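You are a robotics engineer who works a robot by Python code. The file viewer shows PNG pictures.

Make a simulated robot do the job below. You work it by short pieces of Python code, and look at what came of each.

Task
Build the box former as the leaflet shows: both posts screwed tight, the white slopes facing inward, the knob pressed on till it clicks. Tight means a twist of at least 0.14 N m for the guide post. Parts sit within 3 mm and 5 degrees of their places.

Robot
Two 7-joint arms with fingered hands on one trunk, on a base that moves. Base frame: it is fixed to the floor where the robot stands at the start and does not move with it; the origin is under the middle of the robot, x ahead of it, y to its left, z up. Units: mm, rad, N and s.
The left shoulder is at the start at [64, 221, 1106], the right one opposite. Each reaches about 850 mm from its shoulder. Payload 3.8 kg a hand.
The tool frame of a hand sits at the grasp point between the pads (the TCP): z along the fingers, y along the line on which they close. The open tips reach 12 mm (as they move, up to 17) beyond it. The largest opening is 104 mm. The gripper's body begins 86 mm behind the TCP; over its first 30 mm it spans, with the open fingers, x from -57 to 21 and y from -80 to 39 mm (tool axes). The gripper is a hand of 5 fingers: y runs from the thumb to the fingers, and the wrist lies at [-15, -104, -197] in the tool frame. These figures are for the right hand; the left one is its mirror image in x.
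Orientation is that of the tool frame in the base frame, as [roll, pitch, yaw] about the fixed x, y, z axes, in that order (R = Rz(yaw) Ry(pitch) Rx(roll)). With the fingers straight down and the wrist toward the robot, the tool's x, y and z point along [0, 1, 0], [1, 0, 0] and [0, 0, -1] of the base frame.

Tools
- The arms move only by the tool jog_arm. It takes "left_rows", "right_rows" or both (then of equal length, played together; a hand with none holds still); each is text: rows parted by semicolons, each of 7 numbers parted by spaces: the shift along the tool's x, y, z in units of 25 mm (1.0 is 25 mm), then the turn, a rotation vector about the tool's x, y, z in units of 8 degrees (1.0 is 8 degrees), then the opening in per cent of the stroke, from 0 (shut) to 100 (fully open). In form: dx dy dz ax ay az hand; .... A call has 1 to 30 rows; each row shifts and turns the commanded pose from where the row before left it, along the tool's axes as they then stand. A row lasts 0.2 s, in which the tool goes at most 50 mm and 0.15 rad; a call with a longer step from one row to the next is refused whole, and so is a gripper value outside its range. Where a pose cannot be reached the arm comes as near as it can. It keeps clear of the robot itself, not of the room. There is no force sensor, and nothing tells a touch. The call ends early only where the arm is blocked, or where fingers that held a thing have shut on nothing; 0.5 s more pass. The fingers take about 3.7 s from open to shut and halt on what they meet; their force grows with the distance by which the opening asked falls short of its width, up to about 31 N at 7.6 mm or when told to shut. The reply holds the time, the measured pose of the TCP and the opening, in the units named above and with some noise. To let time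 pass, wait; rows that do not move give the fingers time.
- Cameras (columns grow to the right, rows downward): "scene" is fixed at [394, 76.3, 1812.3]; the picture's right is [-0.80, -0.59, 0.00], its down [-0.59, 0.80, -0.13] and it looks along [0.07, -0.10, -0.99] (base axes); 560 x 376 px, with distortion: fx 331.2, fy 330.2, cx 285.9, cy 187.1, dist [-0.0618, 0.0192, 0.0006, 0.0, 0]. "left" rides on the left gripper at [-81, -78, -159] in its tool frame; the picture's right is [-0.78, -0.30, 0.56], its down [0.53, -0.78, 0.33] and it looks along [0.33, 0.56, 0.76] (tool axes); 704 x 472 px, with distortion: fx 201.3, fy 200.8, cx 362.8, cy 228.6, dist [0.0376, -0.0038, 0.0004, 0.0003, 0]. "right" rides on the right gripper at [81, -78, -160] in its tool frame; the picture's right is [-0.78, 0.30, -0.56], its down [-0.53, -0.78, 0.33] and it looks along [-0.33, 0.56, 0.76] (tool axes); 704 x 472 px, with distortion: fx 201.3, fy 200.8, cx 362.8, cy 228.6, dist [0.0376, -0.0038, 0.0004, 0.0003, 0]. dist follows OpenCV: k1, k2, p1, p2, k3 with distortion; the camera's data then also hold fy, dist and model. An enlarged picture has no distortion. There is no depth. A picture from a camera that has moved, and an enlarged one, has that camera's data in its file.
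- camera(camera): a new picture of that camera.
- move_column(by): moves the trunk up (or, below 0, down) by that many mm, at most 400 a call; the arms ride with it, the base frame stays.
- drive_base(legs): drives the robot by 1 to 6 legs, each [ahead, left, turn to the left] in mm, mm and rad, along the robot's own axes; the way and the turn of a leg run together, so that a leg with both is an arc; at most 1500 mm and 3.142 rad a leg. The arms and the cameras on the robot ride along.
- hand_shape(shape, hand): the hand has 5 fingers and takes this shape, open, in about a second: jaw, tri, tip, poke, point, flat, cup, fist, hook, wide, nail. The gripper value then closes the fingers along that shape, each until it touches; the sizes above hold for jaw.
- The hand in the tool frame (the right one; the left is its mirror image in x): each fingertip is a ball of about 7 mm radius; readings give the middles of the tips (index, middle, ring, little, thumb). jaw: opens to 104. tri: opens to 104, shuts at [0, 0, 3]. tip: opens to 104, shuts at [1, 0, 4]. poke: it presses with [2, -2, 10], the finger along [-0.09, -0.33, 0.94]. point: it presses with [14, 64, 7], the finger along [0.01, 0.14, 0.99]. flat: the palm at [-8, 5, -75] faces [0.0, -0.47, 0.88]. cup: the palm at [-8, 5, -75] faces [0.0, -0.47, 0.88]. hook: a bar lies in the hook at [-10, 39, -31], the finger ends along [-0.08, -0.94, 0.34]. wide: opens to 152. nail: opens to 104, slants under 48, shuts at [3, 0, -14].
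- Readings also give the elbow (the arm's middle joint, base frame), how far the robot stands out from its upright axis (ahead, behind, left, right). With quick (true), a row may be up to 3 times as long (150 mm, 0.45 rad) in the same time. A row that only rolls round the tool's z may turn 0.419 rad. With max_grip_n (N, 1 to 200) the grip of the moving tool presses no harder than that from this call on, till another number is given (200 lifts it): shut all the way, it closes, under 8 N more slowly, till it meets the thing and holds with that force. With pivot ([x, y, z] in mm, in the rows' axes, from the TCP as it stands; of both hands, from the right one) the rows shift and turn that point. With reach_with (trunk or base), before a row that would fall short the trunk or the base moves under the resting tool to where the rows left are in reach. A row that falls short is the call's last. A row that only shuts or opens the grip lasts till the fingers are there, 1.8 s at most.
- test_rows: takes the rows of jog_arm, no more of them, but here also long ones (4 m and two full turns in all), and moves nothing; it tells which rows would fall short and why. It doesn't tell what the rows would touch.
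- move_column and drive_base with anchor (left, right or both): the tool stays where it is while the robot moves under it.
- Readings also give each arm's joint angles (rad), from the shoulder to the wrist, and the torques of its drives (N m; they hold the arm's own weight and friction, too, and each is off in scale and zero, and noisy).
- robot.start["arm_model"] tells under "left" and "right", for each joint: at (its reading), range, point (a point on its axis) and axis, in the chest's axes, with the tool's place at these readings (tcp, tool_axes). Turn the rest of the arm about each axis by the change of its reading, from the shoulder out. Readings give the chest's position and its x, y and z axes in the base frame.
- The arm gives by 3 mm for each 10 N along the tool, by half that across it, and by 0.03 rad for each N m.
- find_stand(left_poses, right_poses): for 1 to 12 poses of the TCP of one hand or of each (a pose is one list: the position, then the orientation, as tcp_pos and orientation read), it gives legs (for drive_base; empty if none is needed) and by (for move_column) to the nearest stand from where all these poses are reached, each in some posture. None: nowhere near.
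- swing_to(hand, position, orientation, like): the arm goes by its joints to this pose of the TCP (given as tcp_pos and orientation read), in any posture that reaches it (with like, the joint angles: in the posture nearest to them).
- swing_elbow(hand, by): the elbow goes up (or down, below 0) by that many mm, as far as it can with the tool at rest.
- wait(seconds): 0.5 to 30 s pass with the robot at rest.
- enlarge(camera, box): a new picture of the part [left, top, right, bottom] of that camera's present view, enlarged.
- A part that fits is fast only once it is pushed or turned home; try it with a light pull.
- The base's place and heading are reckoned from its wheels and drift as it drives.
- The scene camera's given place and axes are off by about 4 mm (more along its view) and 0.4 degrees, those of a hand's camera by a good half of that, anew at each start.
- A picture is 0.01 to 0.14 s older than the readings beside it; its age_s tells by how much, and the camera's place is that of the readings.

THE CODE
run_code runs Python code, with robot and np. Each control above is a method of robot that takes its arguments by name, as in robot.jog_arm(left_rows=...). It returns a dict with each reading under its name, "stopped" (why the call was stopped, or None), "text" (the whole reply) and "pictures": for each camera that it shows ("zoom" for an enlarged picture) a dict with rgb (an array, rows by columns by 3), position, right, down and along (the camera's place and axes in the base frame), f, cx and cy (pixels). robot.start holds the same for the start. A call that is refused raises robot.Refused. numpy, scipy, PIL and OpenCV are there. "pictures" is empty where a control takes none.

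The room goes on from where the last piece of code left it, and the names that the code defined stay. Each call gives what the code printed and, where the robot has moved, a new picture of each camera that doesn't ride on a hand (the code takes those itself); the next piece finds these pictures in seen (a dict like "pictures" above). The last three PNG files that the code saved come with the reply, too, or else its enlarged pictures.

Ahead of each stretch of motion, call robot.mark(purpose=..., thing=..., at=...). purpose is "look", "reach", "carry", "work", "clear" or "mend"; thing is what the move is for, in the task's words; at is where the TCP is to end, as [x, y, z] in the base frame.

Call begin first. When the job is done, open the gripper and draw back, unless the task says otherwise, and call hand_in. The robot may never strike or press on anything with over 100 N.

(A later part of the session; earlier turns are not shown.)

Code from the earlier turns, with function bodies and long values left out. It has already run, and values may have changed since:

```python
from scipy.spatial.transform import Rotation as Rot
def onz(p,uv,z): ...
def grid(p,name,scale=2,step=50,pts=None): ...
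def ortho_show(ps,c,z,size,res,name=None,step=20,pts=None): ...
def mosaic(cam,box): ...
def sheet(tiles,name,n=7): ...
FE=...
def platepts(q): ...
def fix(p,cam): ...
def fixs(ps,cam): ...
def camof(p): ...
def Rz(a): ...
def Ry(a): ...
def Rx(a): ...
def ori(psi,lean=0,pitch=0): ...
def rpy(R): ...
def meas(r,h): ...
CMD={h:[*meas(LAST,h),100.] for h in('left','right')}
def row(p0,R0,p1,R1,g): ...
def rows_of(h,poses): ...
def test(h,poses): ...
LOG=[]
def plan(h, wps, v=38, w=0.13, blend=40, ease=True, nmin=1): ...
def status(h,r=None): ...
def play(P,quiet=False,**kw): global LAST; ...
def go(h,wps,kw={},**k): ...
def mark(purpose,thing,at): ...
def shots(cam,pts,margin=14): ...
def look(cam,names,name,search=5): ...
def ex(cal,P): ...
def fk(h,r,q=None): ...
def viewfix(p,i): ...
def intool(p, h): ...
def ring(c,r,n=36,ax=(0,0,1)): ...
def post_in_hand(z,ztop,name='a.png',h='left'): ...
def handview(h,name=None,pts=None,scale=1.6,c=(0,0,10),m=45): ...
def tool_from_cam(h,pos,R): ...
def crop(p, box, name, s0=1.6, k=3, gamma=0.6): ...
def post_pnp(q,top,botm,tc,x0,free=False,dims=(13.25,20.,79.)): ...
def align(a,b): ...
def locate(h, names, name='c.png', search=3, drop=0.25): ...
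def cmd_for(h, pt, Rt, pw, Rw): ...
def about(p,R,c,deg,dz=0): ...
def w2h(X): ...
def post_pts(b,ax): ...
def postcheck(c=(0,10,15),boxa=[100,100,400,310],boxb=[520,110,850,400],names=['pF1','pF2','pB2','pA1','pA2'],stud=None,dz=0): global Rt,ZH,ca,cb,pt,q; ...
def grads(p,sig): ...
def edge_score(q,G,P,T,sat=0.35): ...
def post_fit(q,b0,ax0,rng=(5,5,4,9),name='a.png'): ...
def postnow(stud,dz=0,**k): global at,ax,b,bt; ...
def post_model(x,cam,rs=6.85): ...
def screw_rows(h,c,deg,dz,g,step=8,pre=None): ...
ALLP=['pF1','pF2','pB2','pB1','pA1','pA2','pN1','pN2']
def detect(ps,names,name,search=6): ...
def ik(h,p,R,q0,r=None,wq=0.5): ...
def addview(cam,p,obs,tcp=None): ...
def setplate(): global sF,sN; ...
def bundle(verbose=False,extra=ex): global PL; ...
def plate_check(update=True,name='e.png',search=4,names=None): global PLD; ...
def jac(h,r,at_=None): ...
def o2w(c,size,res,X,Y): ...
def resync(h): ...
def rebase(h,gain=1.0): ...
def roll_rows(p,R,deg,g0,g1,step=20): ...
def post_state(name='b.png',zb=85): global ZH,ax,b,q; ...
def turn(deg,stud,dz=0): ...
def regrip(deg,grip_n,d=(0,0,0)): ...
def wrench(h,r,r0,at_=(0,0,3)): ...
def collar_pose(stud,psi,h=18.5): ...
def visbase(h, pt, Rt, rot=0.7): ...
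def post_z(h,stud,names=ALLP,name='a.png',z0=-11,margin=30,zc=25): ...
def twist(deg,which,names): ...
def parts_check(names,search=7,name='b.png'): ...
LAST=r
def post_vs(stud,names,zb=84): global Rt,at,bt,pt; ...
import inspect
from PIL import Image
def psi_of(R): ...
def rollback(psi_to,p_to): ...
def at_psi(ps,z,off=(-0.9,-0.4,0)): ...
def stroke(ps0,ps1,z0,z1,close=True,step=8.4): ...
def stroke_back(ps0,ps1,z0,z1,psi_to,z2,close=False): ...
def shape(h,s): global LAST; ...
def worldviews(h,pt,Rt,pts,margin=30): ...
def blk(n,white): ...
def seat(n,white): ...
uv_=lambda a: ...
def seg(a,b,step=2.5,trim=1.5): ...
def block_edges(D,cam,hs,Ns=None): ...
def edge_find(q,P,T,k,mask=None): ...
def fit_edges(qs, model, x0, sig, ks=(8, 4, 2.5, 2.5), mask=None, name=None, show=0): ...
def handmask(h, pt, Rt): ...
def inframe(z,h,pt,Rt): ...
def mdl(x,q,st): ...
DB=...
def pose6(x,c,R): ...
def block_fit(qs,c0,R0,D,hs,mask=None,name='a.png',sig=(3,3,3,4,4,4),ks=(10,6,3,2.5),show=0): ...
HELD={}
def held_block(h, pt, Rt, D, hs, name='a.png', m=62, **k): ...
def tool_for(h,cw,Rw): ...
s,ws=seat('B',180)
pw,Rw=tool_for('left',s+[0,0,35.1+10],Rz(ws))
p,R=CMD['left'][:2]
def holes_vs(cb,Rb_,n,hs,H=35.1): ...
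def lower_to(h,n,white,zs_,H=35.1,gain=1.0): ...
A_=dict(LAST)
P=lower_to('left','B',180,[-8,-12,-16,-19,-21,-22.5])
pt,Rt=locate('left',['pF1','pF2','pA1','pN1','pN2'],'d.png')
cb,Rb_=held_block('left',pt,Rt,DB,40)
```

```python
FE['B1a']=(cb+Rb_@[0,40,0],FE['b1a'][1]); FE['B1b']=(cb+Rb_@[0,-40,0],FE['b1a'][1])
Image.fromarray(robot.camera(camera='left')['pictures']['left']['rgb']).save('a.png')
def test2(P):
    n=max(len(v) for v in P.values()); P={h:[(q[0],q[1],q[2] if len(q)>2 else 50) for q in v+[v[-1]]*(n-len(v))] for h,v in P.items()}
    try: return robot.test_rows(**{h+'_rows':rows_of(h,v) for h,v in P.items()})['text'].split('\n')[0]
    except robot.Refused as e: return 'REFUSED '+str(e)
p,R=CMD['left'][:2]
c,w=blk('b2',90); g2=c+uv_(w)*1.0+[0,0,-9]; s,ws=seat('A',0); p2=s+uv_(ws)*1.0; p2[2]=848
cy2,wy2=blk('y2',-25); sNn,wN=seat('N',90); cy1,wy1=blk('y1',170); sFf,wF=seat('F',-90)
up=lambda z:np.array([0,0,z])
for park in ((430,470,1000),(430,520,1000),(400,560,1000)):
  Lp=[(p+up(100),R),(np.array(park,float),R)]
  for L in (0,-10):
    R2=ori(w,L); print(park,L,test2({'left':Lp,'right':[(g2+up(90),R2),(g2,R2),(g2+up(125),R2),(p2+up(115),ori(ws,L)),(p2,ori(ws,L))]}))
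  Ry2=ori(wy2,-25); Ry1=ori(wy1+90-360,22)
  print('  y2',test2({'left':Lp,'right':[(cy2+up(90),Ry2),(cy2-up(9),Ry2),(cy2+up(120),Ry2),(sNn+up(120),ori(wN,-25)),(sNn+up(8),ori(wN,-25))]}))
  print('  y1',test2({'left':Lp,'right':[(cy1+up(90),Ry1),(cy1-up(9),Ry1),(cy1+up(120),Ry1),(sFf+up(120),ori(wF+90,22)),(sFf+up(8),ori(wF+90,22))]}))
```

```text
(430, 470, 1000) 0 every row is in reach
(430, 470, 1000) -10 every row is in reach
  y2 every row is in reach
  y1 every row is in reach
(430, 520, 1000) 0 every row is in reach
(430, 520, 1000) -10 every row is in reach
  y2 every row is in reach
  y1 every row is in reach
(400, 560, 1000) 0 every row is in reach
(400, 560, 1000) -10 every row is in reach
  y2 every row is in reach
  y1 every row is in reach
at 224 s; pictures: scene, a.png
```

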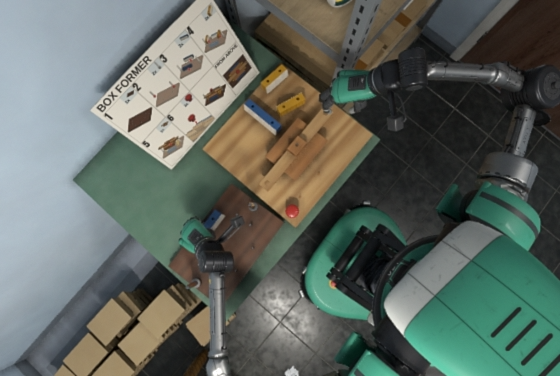

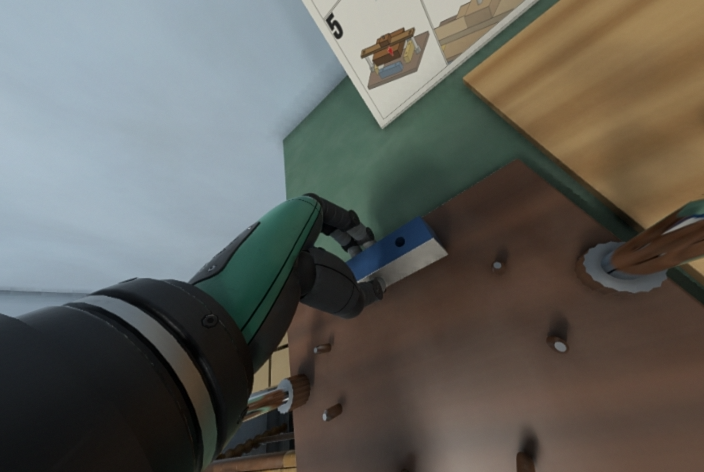

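```python
print('max elbow y so far',max(r_['left_elbow'][1] for _,r_ in LOG))
p,R=CMD['left'][:2]; park=np.array([450,470,1000.])
PLf=[(p+up(2),R,36)]; keep=list(CMD['left']); CMD['left']=list(PLf[0])
PLf+=plan('left',[(p+up(135),R,45),(park,ori(-25),45)],v=32,blend=50); CMD['left']=keep
R2=ori(w,-8)
PR=[tuple(CMD['right'])]+plan('right',[(g2+up(85),R2,43),(g2,R2,43)],v=26,w=0.12,blend=30)
print(len(PLf),len(PR),test2({'left':PLf,'right':PR}))
print([q[0].round(0).tolist() for q in PLf]); print([q[0].round(0).tolist() for q in PR])
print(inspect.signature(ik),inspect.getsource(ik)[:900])
```

```text
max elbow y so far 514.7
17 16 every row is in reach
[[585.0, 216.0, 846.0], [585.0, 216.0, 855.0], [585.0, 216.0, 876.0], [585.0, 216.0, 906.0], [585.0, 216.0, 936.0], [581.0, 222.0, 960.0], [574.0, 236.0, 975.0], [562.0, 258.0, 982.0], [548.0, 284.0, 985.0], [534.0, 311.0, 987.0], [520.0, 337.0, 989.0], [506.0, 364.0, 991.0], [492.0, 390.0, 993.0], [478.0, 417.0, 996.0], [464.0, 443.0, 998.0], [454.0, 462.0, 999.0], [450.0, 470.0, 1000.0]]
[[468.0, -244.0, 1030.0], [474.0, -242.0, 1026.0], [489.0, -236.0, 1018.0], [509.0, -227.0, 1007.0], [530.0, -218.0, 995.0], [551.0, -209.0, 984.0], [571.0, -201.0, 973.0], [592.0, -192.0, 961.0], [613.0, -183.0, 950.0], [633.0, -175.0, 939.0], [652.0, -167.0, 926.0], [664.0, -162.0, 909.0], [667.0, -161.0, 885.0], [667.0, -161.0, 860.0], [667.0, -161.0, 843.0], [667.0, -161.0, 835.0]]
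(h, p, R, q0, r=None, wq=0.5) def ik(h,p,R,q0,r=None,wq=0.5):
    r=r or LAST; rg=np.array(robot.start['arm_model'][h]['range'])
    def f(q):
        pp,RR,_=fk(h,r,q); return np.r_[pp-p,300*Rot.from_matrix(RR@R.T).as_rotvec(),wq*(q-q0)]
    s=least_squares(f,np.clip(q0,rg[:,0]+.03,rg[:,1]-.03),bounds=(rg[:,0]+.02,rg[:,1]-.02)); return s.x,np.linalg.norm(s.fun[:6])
at 224 s; pictures: scene
```

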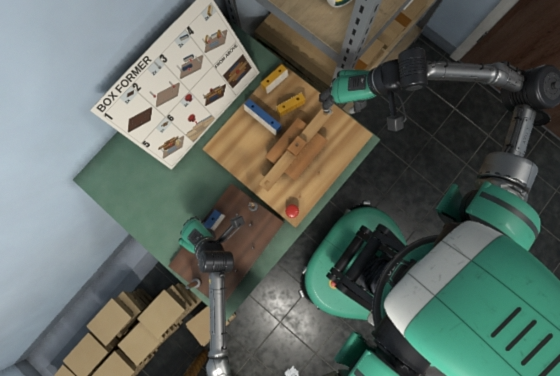

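```python
SH=np.array([64,-221,1106.]); pr,Rr=meas(LAST,'right'); Wr=pr+Rr@[-15,-104,-197]; El=np.array(LAST['right_elbow'])
l1,l2=np.linalg.norm(El-SH),np.linalg.norm(Wr-El); print(l1,l2,Wr,El)
def shelf_d(X): X=np.atleast_2d(X); return np.hypot(np.maximum(0,510-X[:,0]),np.maximum(0,X[:,1]+355)).min()
def shelf_clear(p,R):
    W=p+R@[-15,-104,-197]; d=np.linalg.norm(W-SH); u=(W-SH)/d; a=(l1**2-l2**2+d*d)/(2*d); hh=np.sqrt(max(0,l1**2-a*a))
    n=np.cross(u,[0,0,1]); n/=np.linalg.norm(n); E=SH+a*u+hh*n
    return round(min(shelf_d(np.linspace(E,W,25))-38,shelf_d(W)-58,shelf_d(p+R@[81,-78,-160])-40)),round(d)
print([shelf_clear(q[0],q[1]) for q in PR])
R2=ori(w,-3)
PR=[tuple(CMD['right'])]+plan('right',[([560,-135,975],ori(58,-1),43),(g2+up(85)+[0,8,0],R2,43),(g2+up(35),R2,43),(g2,R2,43)],v=28,w=0.12,blend=50)
print(len(PR),[shelf_clear(q[0],q[1]) for q in PR]); print([q[0].round(0).tolist() for q in PR]); print(test2({'left':PLf,'right':PR}))
print('y2',shelf_clear(cy2,ori(wy2,-25)),'y1',shelf_clear(cy1,ori(wy1+90,22)))
f,zs=shots('scene',[[480,-330,1180]],margin=110); grid(zs[0],'a.png',1.6,pts=np.array([Wr]+[[514,-355,z] for z in range(900,1500,50)]+[[552,-355,z] for z in range(900,1500,50)]+[Wr+58*uv_(a) for a in range(0,360,20)]))
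```

```text
293.6110692736226 329.0455718736036 [ 383.44 -309.41 1226.83] [ 138.9 -504.3 1124.4]
[(75, 354), (68, 359), (53, 373), (32, 393), (14, 415), (3, 438), (4, 463), (5, 488), (1, 514), (1, 540), (7, 566), (14, 582), (16, 585), (17, 587), (18, 588), (19, 589)]
16 [(75, 354), (70, 358), (60, 368), (50, 385), (46, 403), (48, 423), (53, 446), (43, 473), (30, 503), (20, 536), (18, 570), (26, 597), (27, 602), (27, 604), (28, 605), (29, 606)]
[[468.0, -244.0, 1030.0], [473.0, -238.0, 1027.0], [485.0, -224.0, 1020.0], [501.0, -205.0, 1010.0], [518.0, -185.0, 1000.0], [535.0, -165.0, 990.0], [553.0, -151.0, 980.0], [573.0, -143.0, 968.0], [596.0, -141.0, 957.0], [620.0, -145.0, 944.0], [645.0, -149.0, 932.0], [662.0, -153.0, 915.0], [667.0, -157.0, 890.0], [667.0, -160.0, 863.0], [667.0, -161.0, 843.0], [667.0, -161.0, 835.0]]
every row is in reach
y2 (89, 500) y1 (84, 591)
at 224 s; pictures: scene, a.png
```

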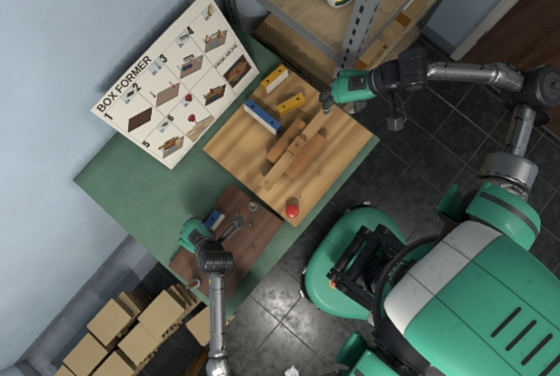

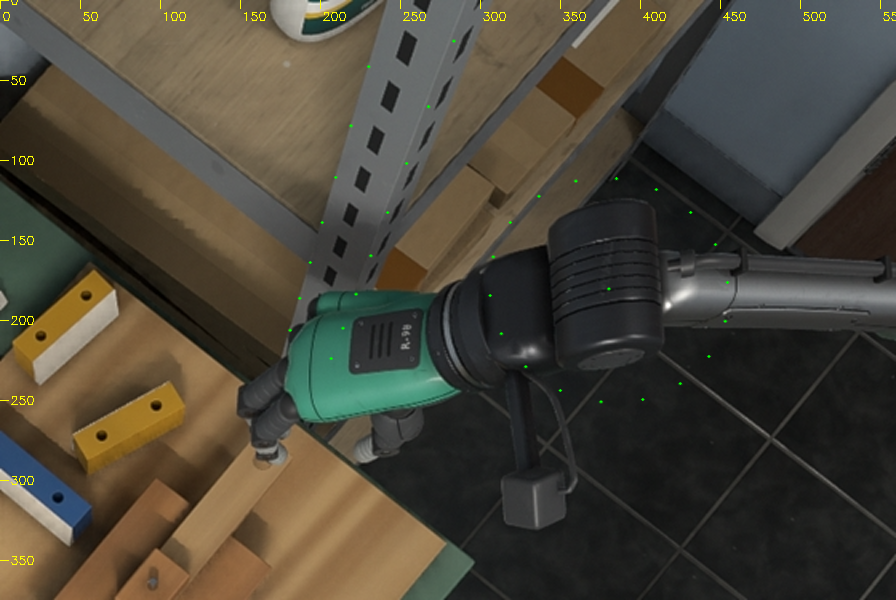

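```python
mark('reach','blue block',g2); r=play({'left':PLf,'right':[PR[0]]+PR})
plate_check(name='e.png'); parts_check(['B1a','B1b'],search=3,name='c.png')
Image.fromarray(robot.camera(camera='right')['pictures']['right']['rgb']).save('b.png')
pt,Rt=locate('right',['b2a','b2b','barL','kpin','y2a','y2b','y1a','pN2','B1a'],'d.png'); print('want',g2)
c,w=blk('b2',90); HELD['right']=(Rt.T@(c-pt),Rt.T@Rz(w)); cb,Rb_=held_block('right',pt,Rt,DB,40)
```

```text
left t 227.9 stop None pos [451.2 469.3 999.1] err [ 1.2 -0.7 -0.9] rot err mrad [-1.58 -1.02 -3.46] w 46.0
   q [2.122, 1.73, -1.625, 1.775, 1.82, -1.276, -0.389] tau [5.63, -5.3, 7.67, 0.3, 0.14, 1.04, -0.1] elbow [47.8, 513.2, 1096.0] chest [24.9, 0.9, 1112.9]
   tips [[-9.0, 30.0, 3.7], [9.3, 30.1, 3.1], [24.4, -7.7, -56.2], [36.4, -7.9, -62.0], [0.8, -31.2, 3.8]]
right t 227.9 stop None pos [ 667.5 -158.1  834.4] err [ 0.87  2.42 -0.79] rot err mrad [-1.43  2.46  1.3 ] w 44.8
   q [1.569, 0.401, -1.351, 0.641, 1.972, -1.309, -1.396] tau [17.92, 1.56, 4.83, 1.32, 0.33, 0.06, 0.04] elbow [341.8, -308.0, 1057.0] chest [24.9, 0.9, 1112.9]
   tips [[8.7, 30.0, 4.0], [-8.0, 30.3, 4.1], [-25.3, -6.8, -54.7], [-36.7, -8.4, -62.0], [0.4, -30.1, 2.9]]
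plate moved [-0.02  0.01] deg 0.02 ['pF1', 'pF2', 'pA1', 'pA2', 'pN1', 'pN2'] max res 0.07
B1a [587.66 177.21 857.38] moved [0.17 0.4  0.  ]
B1b [587.24 257.16 857.34] moved [0.3  0.36 0.  ]
used ['kpin', 'y2a', 'y2b', 'y1a', 'pN2'] res [0.03 0.13 0.21 0.06 0.04] shift vs reading [ 1.48  0.51  0.23  0.91 -0.13 -1.73]
visual tcp [ 669.11 -158.33  834.97] vs cmd [ 2.48  2.2  -0.22] [-0.96  0.56  1.3 ]
want [ 666.63 -160.52  835.19]
edges 61 inliers 42 rms px 0.32 sd [0.12 0.21 0.52 0.18 0.17 0.09]
in hand moved [ 1.58 -3.25 -6.8 ] [-2.67 -5.21  2.03]
block [ 664.42 -164.63  850.9 ] rpy [-5.17 -2.86 84.4 ]
at 228 s; pictures: scene, b.png, d.png, a.png
```

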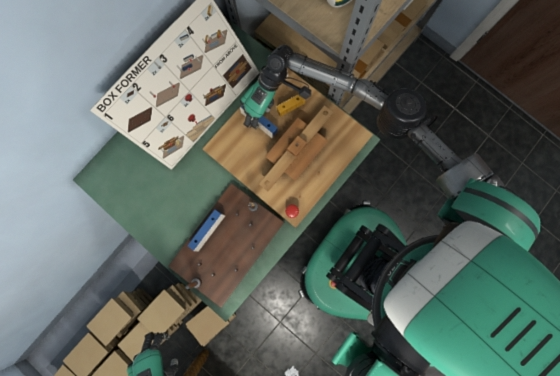

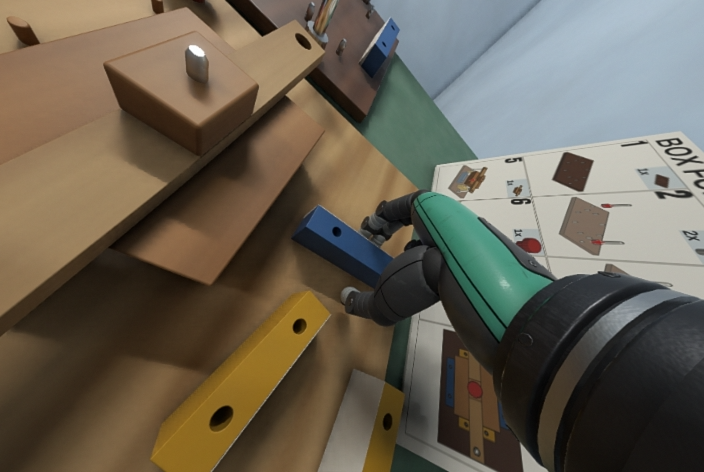

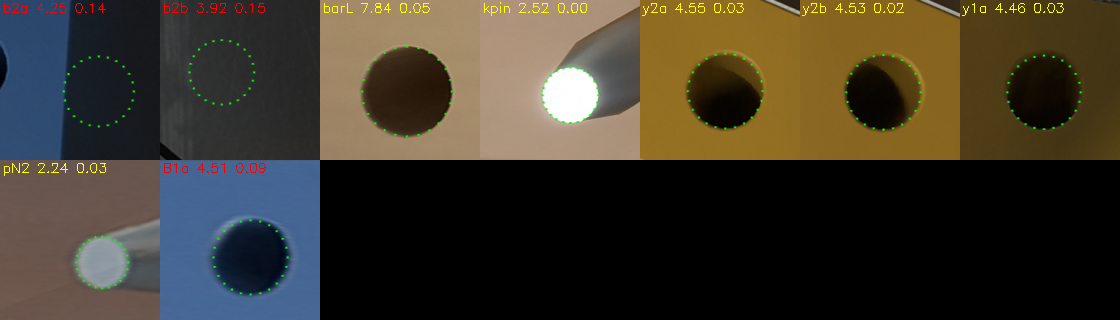

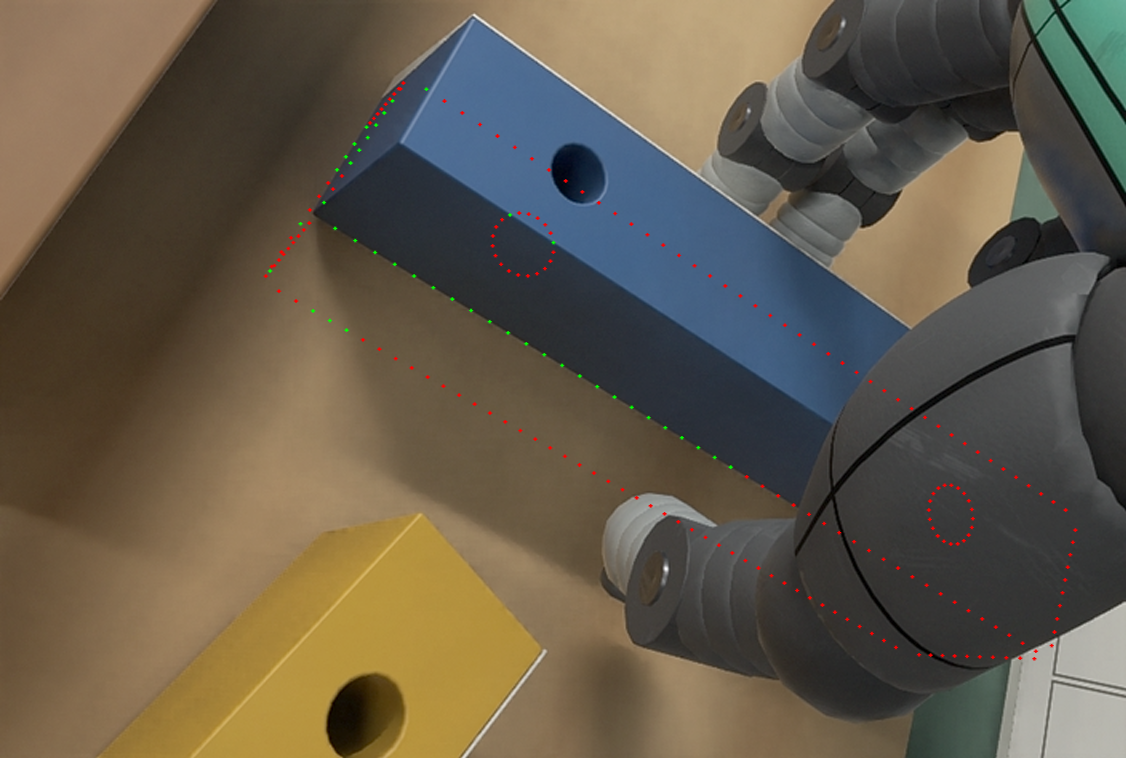

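```python
ZH=handview('right',None,c=(22,0,5),m=62); q=inframe(ZH,'right',pt,Rt)
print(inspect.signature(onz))
for nm,uv,z in (('hole',(579,173),844.2),('corner top back',(402,141),844.2),('corner top white',(474,15),844.2),('corner bottom back',(313,212),808.2),('edge top back',(830,424),844.2),('edge bottom back',(796,502),808.2)):
    print(nm,onz(q,np.array(uv)/1.6,z))
f,zs=shots('scene',[[x,y,844] for x in (600,680,740) for y in (0,-80,-160,-240,-320)],margin=45)
ortho_show(zs,(650,-160),844.2,(400,240),2.8,'a.png',pts=[FE[k][0] for k in ['b2a','b2b','y1a','y1b','y2a','y2b']]); print(LAST['text'][:600])
```

```text
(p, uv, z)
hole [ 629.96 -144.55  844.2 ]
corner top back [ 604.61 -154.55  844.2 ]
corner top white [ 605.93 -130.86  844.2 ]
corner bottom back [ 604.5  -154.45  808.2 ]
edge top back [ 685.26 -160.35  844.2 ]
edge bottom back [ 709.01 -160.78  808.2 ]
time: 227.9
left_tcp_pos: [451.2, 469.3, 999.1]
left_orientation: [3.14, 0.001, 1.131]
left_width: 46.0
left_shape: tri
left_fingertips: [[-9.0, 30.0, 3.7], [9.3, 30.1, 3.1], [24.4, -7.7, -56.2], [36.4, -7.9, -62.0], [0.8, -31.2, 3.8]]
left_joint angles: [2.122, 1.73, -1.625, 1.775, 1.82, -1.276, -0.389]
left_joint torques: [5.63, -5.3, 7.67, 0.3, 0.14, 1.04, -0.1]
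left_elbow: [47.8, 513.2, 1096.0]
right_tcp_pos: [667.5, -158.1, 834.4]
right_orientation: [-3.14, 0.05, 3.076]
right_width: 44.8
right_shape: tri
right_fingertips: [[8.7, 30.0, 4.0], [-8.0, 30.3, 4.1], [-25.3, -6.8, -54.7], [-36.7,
at 228 s; pictures: a.png
```

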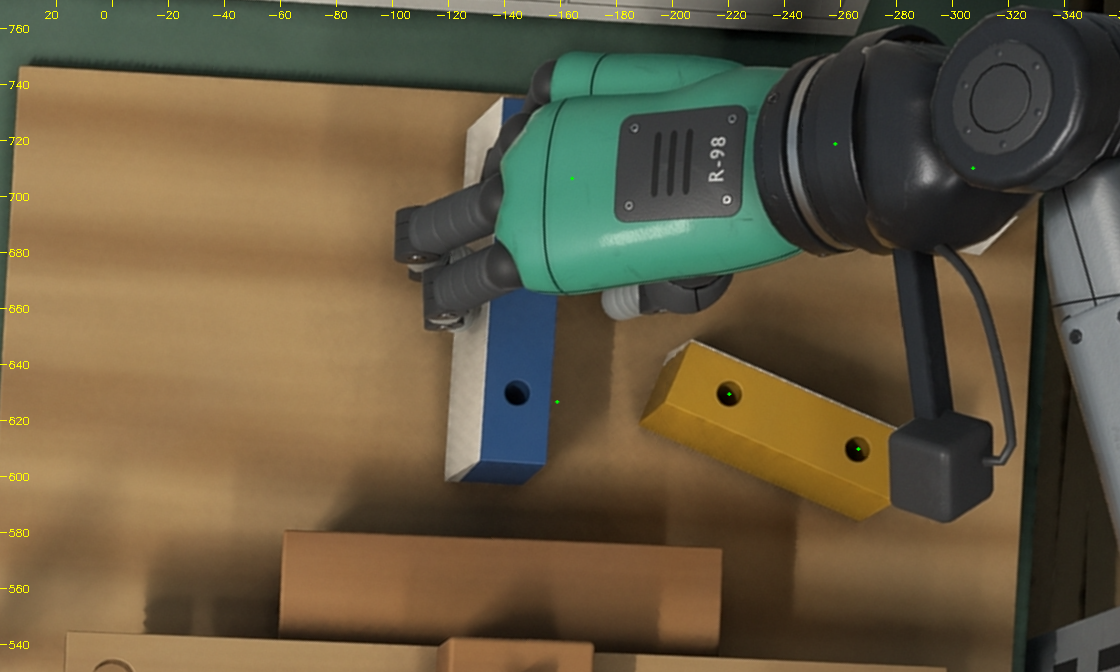

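```python
DB=np.array([130.05,11.94,11.74,17.7,36.0])
c=c+[3.3,14.3,0]; HELD['right']=(Rt.T@(c-pt),Rt.T@Rz(w)); cb,Rb_=held_block('right',pt,Rt,DB,40)
w2=Rot.from_matrix(Rb_).as_euler('xyz',degrees=True)[2]; g=np.r_[cb[:2],835.0]+uv_(w2)*1.2
e,Re=cmd_for('right',pt,Rt,g,ori(w2,-3)); p,R=CMD['right'][:2]; e[1]+=0.8
P=[(p+(e-p)*0.3,Re,43),(p+(e-p)*0.75,Re,42),(e,Re,38),(e,Re,0)]; print(test('right',P)[:30],shelf_clear(e,Re))
mark('mend','blue block',e); r=play({'right':P},max_grip_n=20)
pt,Rt=locate('right',['barL','kpin','y2a','y2b','y1a','pN2'],'d.png'); HELD['right']=(Rt.T@(cb-pt),Rt.T@Rb_); cb,Rb_=held_block('right',pt,Rt,DB,40)
```

```text
edges 139 inliers 130 rms px 0.25 sd [0.05 0.11 0.19 0.07 0.08 0.05]
in hand moved [ 0.06 -0.08 -0.43] [-0.18 -0.13 -0.11]
block [ 669.78 -147.29  844.61] rpy [-0.13 -0.18 86.28]
every row is in reach
right fi (38, 606)
right t 230.1 stop None pos [ 668.9 -147.1  836.2] err [1.53 0.39 0.98] rot err mrad [-2.4   3.02  0.48] w 24.7
   q [1.571, 0.377, -1.349, 0.632, 1.963, -1.304, -1.382] tau [18.13, 0.42, 4.97, 1.95, 0.65, 0.21, 0.05] elbow [343.6, -301.9, 1058.4] chest [24.8, 0.8, 1112.9]
   tips [[9.4, 20.0, 3.1], [-9.0, 20.4, 3.1], [-23.6, -7.1, -61.8], [-36.7, -6.7, -67.0], [-0.3, -15.6, 2.0]]
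used ['kpin', 'y2a', 'y2b', 'y1a', 'pN2'] res [0.07 0.12 0.21 0.1  0.05] shift vs reading [ 2.27  0.03  0.38  0.45 -0.67  0.62]
visual tcp [ 670.27 -146.9   835.68] vs cmd [2.9  0.59 0.45] [-2.03  1.38  0.13]
edges 120 inliers 114 rms px 0.30 sd [0.05 0.11 0.22 0.07 0.08 0.06]
in hand moved [-1.36  3.44 -0.05] [ 0.4  -0.02 -1.58]
block [ 671.36 -143.95  844.73] rpy [-0.14  0.31 87.84]
at 230 s; pictures: scene, d.png, a.png
```

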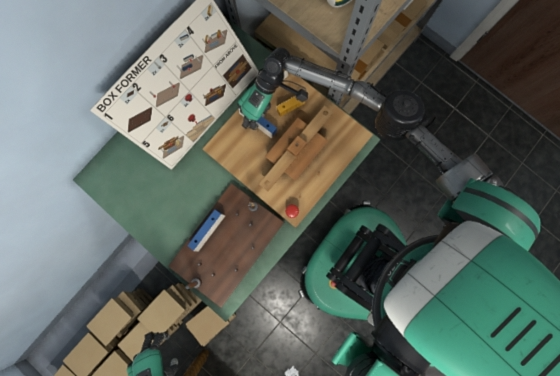

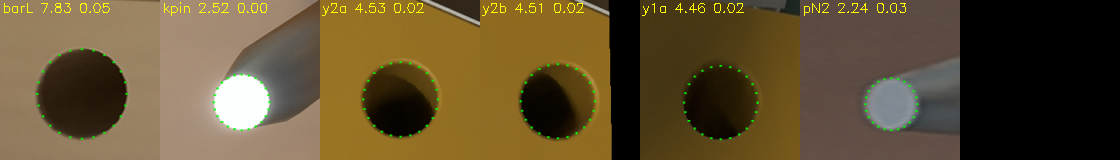

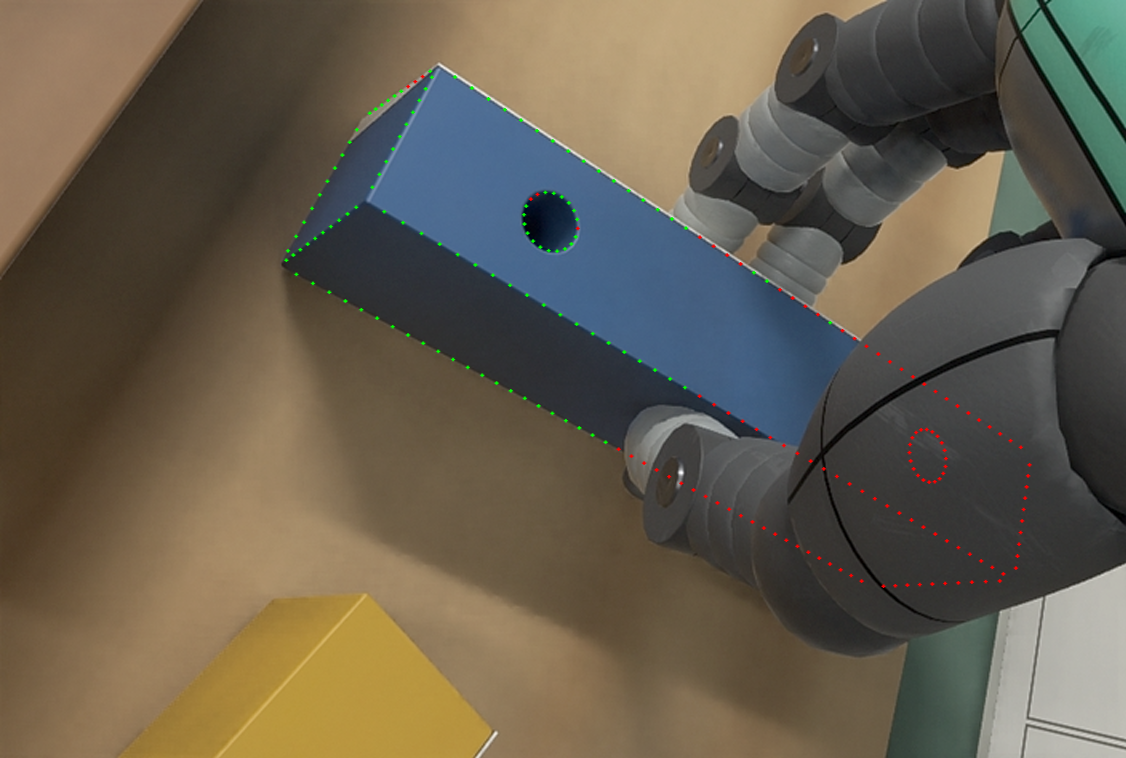

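```python
def smooth(h,P,k=1):
    # gentler starts, corners and stops: a short moving average over the rows
    for _ in range(k):
        Q=[tuple(CMD[h])]*2+list(P)+[P[-1]]*2
        P=[(sum(w_*np.array(q[0],float) for w_,q in zip((.3,.4,.3),Q[i:i+3])),Rot.from_matrix([q[1] for q in Q[i:i+3]]).mean([.3,.4,.3]).as_matrix(),Q[i+1][2] if i else Q[2][2]) for i in range(len(Q)-2)]
    return P
s,ws=seat('A',0); pw,Rw=tool_for('right',s+up(36+14),Rz(ws))
p,R=CMD['right'][:2]
P=smooth('right',plan('right',[(p+up(70),R,0),([605,-20,985],ori(58,-2),0),(np.r_[pw[:2],980],Rw,0),(pw,Rw,0)],v=30,w=0.12,blend=45))
print(len(P),pw,test('right',P)[:40],min(shelf_clear(q[0],q[1])[0] for q in P)); print([q[0].round(0).tolist() for q in P])
mark('carry','blue block',pw-up(33.3)); r=play({'right':P})
plate_check(name='e.png')
pt,Rt=locate('right',['pF1','pF2','pN1','pN2','B1a','B1b','pA2'],'d.png'); cb,Rb_=held_block('right',pt,Rt,DB,40); holes_vs(cb,Rb_,'A',40,36)
```

```text
25 [443.35 217.37 881.6 ] every row is in reach
right fingertips a 35
[[667.0, -147.0, 838.0], [667.0, -147.0, 847.0], [667.0, -147.0, 867.0], [664.0, -141.0, 890.0], [658.0, -129.0, 911.0], [649.0, -110.0, 928.0], [638.0, -87.0, 943.0], [626.0, -64.0, 957.0], [614.0, -41.0, 970.0], [601.0, -17.0, 978.0], [586.0, 7.0, 983.0], [570.0, 31.0, 984.0], [554.0, 55.0, 983.0], [537.0, 80.0, 983.0], [521.0, 104.0, 982.0], [504.0, 128.0, 982.0], [487.0, 153.0, 981.0], [471.0, 176.0, 980.0], [458.0, 196.0, 974.0], [449.0, 209.0, 960.0], [445.0, 216.0, 938.0], [443.0, 217.0, 914.0], [443.0, 217.0, 894.0], [443.0, 217.0, 884.0], [443.0, 217.0, 882.0]]
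right t 235.6 stop None pos [444.4 217.  881. ] err [ 1.05 -0.37 -0.6 ] rot err mrad [-2.01 -2.4  -3.25] w 24.0
   q [1.756, -0.272, -1.646, 1.388, 0.935, -1.621, 1.676] tau [12.85, -0.49, 7.66, -0.17, -0.92, -0.11, -0.02] elbow [336.9, -114.4, 1102.0] chest [24.9, 0.8, 1112.7]
   tips [[9.1, 18.9, 2.7], [-9.0, 20.4, 3.1], [-24.9, -4.8, -66.0], [-37.0, -5.4, -70.5], [0.8, -15.8, 2.3]]
plate moved [-0.03 -0.  ] deg -0.01 ['pF1', 'pF2', 'pN2'] max res 0.03
used ['pF1', 'pF2', 'pN2', 'B1a', 'B1b'] res [0.02 0.05 0.02 0.09 0.05] shift vs reading [-0.2   0.8  -0.07  0.63  0.38 -0.84]
visual tcp [443.04 217.88 880.82] vs cmd [-0.31  0.51 -0.78] [-2.01 -3.32 -2.  ]
edges 120 inliers 103 rms px 0.32 sd [0.12 0.05 0.23 0.09 0.07 0.07]
in hand moved [ 0.2  -0.39 -0.4 ] [ 0.16  1.09 -0.09]
block [445.57 217.14 890.28] rpy [ 0.98 -0.06  0.27]
hole mouth vs pA2 [-0.65  1.35 14.3 ]
hole mouth vs pA1 [-0.67  1.37 12.94]
at 236 s; pictures: scene, e.png, d.png, a.png
```

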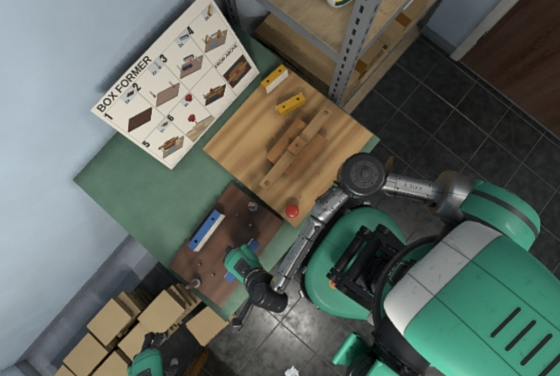

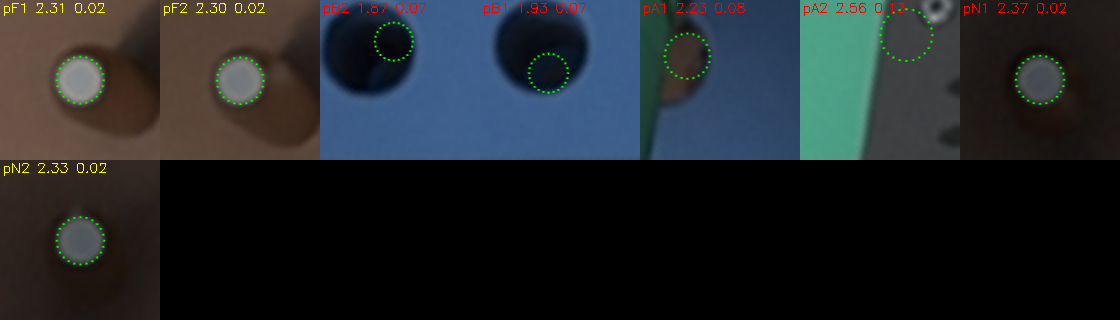

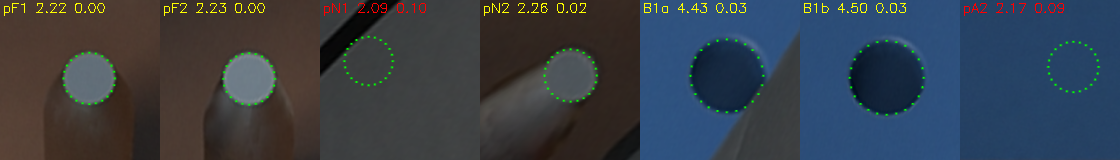

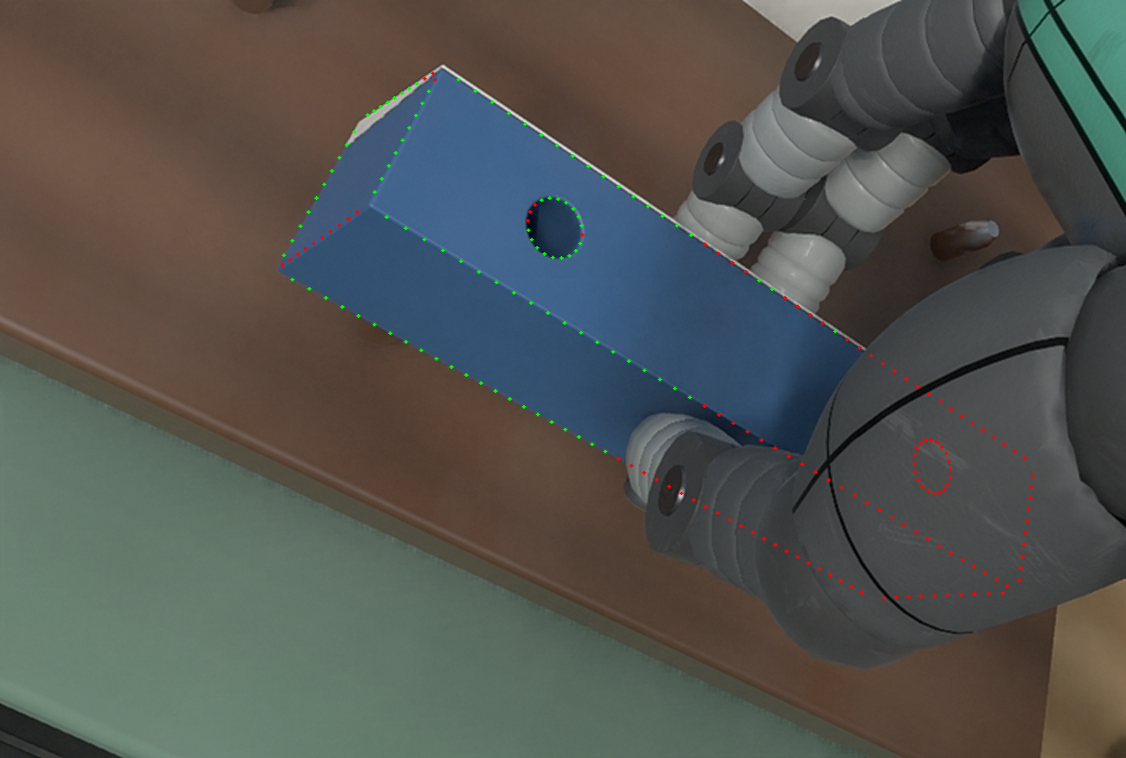

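```python
A_=dict(LAST); NA=['pF1','pF2','pN2','B1a','B1b']
P=lower_to('right','A',0,[10,6,3,0,-2.5,-5],36); r=play({'right':P})
plate_check(name='e.png',names=['pF1','pF2','pN1','pN2']); pt,Rt=locate('right',NA,'d.png'); cb,Rb_=held_block('right',pt,Rt,DB,40); holes_vs(cb,Rb_,'A',40,36); wrench('right',LAST,A_)
```

```text
right t 236.9 stop None pos [446.2 215.7 865.9] err [ 2.17 -0.76  2.93] rot err mrad [-1.85  2.09 -3.82] w 24.1
   q [1.688, -0.284, -1.632, 1.356, 0.873, -1.641, 1.642] tau [10.11, -0.95, 5.52, 1.16, 0.05, -0.08, 0.0] elbow [333.8, -113.3, 1083.0] chest [24.7, 0.6, 1112.7]
   tips [[6.8, 19.8, 3.1], [-9.0, 20.4, 3.1], [-26.3, -3.6, -65.7], [-37.0, -5.4, -70.5], [0.7, -15.1, 1.8]]
plate moved [-0.01  0.02] deg -0.00 ['pF1', 'pF2', 'pN1', 'pN2'] max res 0.03
used ['pF1', 'pF2', 'pN2', 'B1a', 'B1b'] res [0.01 0.02 0.02 0.04 0.04] shift vs reading [-0.25  1.77 -1.21  0.24  0.63 -1.26]
visual tcp [444.49 218.01 866.34] vs cmd [0.46 1.55 3.36] [-0.63  3.26 -2.48]
edges 118 inliers 106 rms px 0.35 sd [0.13 0.07 0.25 0.12 0.07 0.08]
in hand moved [-0.42  0.23 -0.48] [0.58 1.22 3.07]
block [447.31 217.02 876.3 ] rpy [ 1.3   0.75 -2.84]
hole mouth vs pA2 [2.81 1.39 0.56]
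hole mouth vs pA1 [-1.57  1.52 -1.27]
on hand, tool axes: F [ 4.23  4.53 -6.66] M [ 0.65 -0.92  0.33] | 4-dof F [-0.31  2.5  -6.06] Mz(world) 0.108 res [ 0.18  0.31 -0.34  0.67 -0.17 -0.01  0.01]
at 237 s; pictures: scene, e.png, d.png, a.png
```

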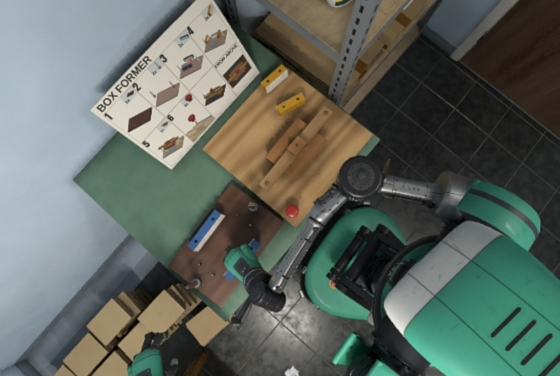

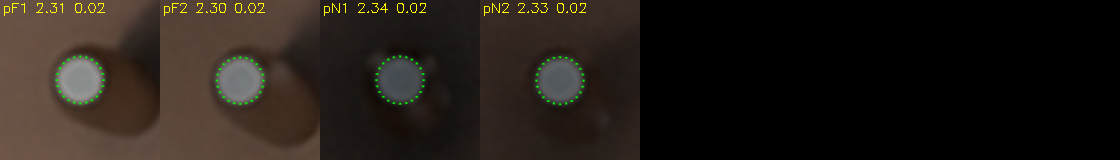

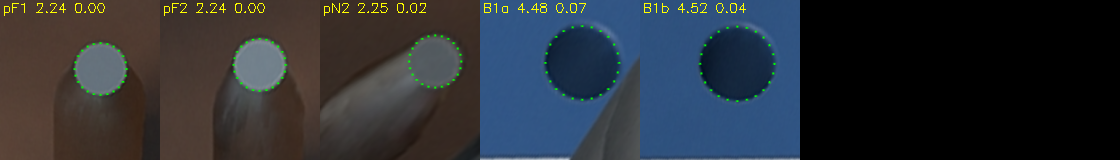

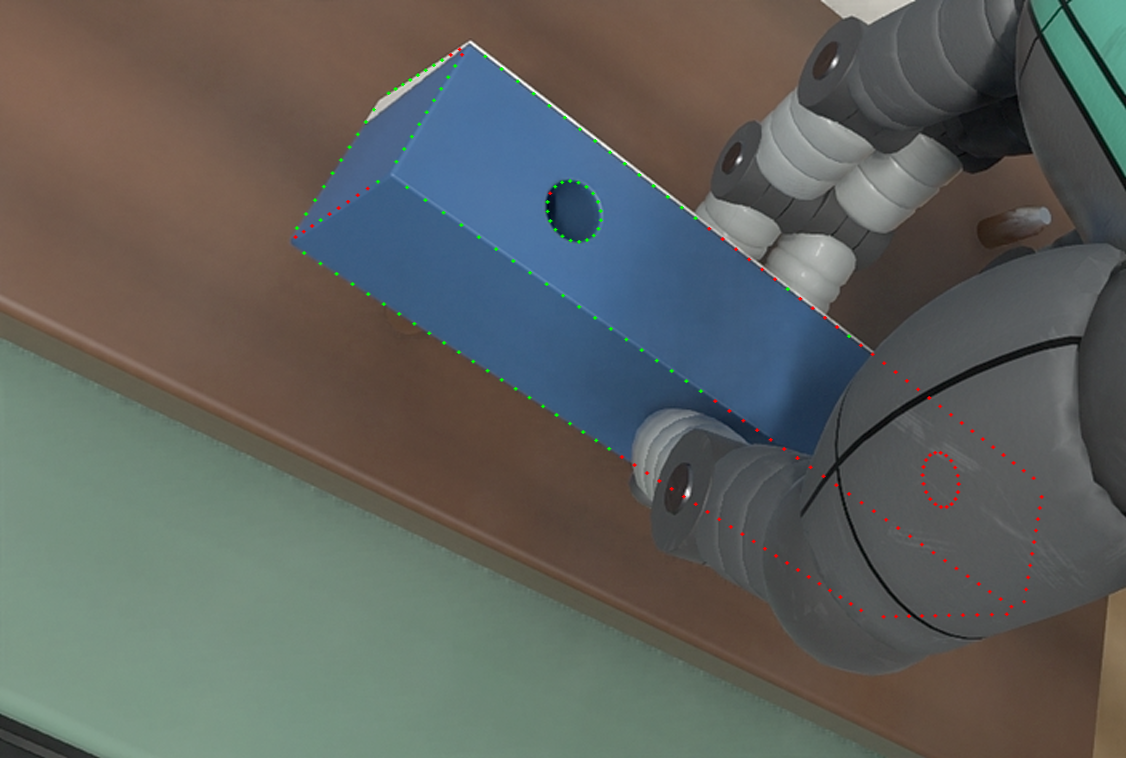

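```python
ptL,RtL=locate('left',['pF1','pF2','pN2','B1a','B1b'],'d.png')
qL=worldviews('left',ptL,RtL,[cb-up(18)],60)
c2,R2_=block_fit(qL,cb,Rb_,DB,40,handmask('right',pt,Rt),'b.png'); print(c2,Rot.from_matrix(R2_).as_euler('xyz',degrees=True)); holes_vs(c2,R2_,'A',40,36)
f,zs=shots('scene',[cb],70); c3,R3_=block_fit(zs,cb,Rb_,DB,40,handmask('right',pt,Rt),'c.png',sig=(3,3,.3,.5,.5,4),ks=(5,3,2,2)); print(c3,Rot.from_matrix(R3_).as_euler('xyz',degrees=True)); holes_vs(c3,R3_,'A',40,36)
```

```text
used ['pF1', 'pF2', 'B1a', 'B1b'] res [0.01 0.02 0.02 0.03] shift vs reading [-0.07  0.34 -0.01 -0.46  0.06  0.58]
visual tcp [ 450.56  471.57 1000.78] vs cmd [0.56 1.57 0.78] [-0.23  0.17 -2.87]
edges 127 inliers 107 rms px 0.34 sd [0.24 0.32 0.64 0.22 0.1  0.12]
[447.17 217.51 877.08] [ 0.85  1.02 -3.01]
hole mouth vs pA2 [2.61 1.6  1.01]
hole mouth vs pA1 [-2.    1.73 -0.17]
edges 120 inliers 110 rms px 0.32 sd [0.1  0.14 0.83 0.24 0.2  0.06]
[447.92 217.35 873.33] [ 0.83  1.38 -2.87]
hole mouth vs pA2 [ 3.03  1.44 -2.74]
hole mouth vs pA1 [-1.4   1.56 -3.9 ]
at 237 s; pictures: d.png, b.png, c.png
```

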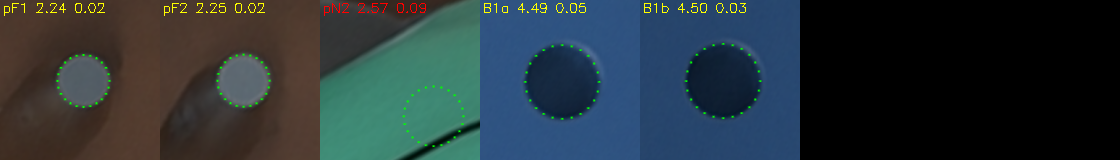

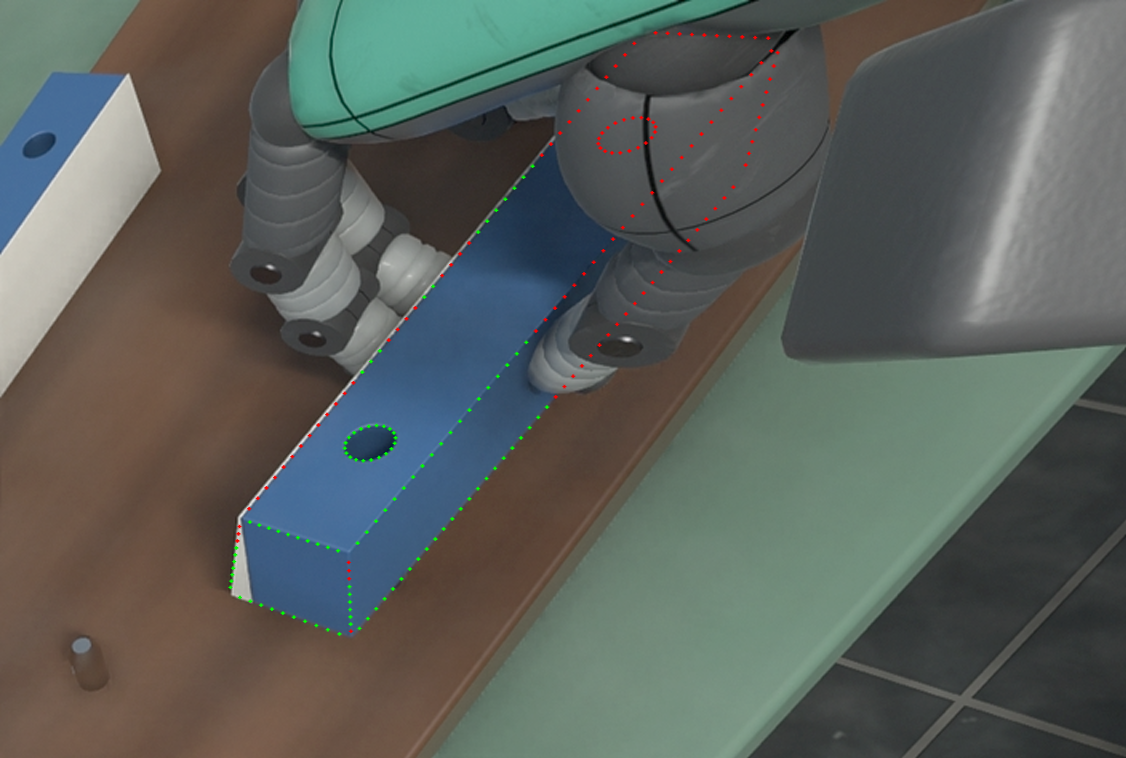

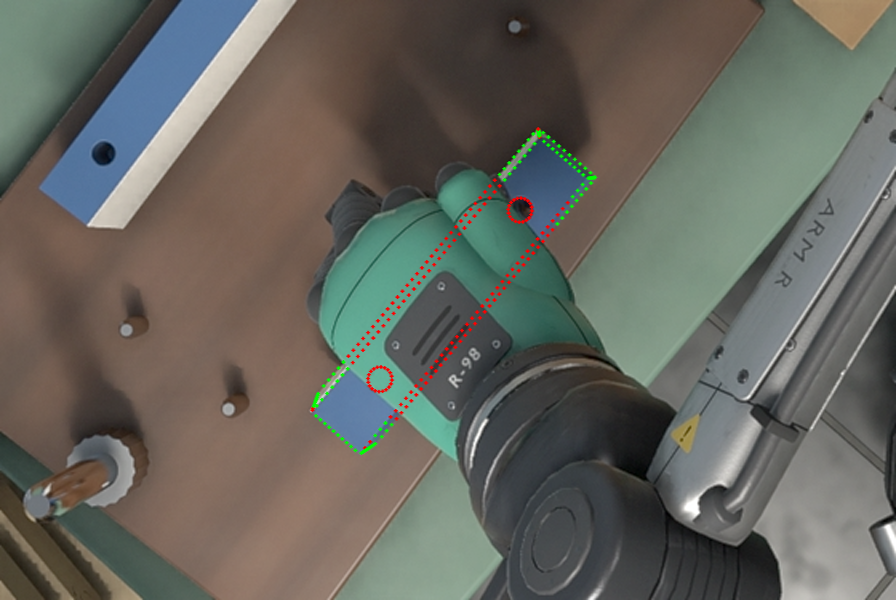

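```python
p,R=CMD['right'][:2]
mark('mend','blue block',p+[-0.2,-1.0,6]); r=play({'right':[(p+[0,-0.3,3],R,0),(p+[-0.2,-1.0,6],R,0)]})
def both_views(names,D,hs,n,lnames=None,**k):
    global pt,Rt,cb,Rb_
    pt,Rt=locate('right',names,'d.png'); c0,R0=HELD['right']
    q=inframe(handview('right',None,c=k.pop('c',(22,0,5)),m=62),'right',pt,Rt); cw=pt+Rt@c0
    a,b_=locate('left',lnames or ['pF1','pF2','B1a','B1b'],None); qs=[q]+worldviews('left',a,b_,[cw-up(18)],60)
    cb,Rb_=block_fit(qs,cw,Rt@R0,D,hs,handmask('right',pt,Rt),'a.png',**k)
    HELD['right']=(Rt.T@(cb-pt),Rt.T@Rb_); print('in hand moved',HELD['right'][0]-c0,np.degrees(Rot.from_matrix(HELD['right'][1]@R0.T).as_rotvec()))
    print('block',cb,'rpy',Rot.from_matrix(Rb_).as_euler('xyz',degrees=True)); holes_vs(cb,Rb_,n,hs,36)
both_views(NA,DB,40,'A',ks=(14,8,4,2.5,2.5)); wrench('right',LAST,A_)
```

```text
right t 237.8 stop None pos [445.3 216.8 869.4] err [1.47 1.34 0.43] rot err mrad [-3.78  5.31 -1.04] w 23.0
   q [1.691, -0.279, -1.625, 1.363, 0.876, -1.648, 1.637] tau [13.53, -0.63, 7.96, 0.16, -0.79, -0.11, 0.0] elbow [335.3, -110.4, 1087.2] chest [24.9, 0.8, 1112.5]
   tips [[9.1, 20.0, 3.8], [-8.2, 20.0, 3.4], [-26.3, -3.6, -65.7], [-37.0, -5.4, -70.5], [1.3, -16.4, 1.8]]
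used ['pF1', 'pF2', 'pN2', 'B1a', 'B1b'] res [0.02 0.02 0.04 0.05 0.01] shift vs reading [ 0.19 -0.31  0.77 -0.11 -0.26  0.17]
visual tcp [443.81 216.97 869.08] vs cmd [-0.02  1.51  0.11] [-3.04  5.36 -1.68]
used ['pF1', 'pF2', 'B1a', 'B1b'] res [0.02 0.02 0.02 0.02] shift vs reading [-0.17  0.24 -0.05 -0.41 -0.02  0.89]
visual tcp [ 450.51  471.74 1000.5 ] vs cmd [0.51 1.74 0.5 ] [-0.45  0.4  -2.48]
edges 248 inliers 224 rms px 0.35 sd [0.08 0.06 0.16 0.09 0.06 0.06]
in hand moved [0.69 0.08 0.93] [ 0.44 -2.2  -2.52]
block [446.74 216.64 878.07] rpy [-1.04  1.47 -0.36]
hole mouth vs pA2 [-0.02 -0.43  0.69]
hole mouth vs pA1 [-0.87 -0.41  2.14]
on hand, tool axes: F [1.36 1.04 1.26] M [-0.   -0.24  0.09] | 4-dof F [0.26 0.92 1.23] Mz(world) 0.035 res [ 0.42  0.2  -0.1   0.06  0.07  0.05  0.  ]
at 238 s; pictures: scene, d.png, a.png
```

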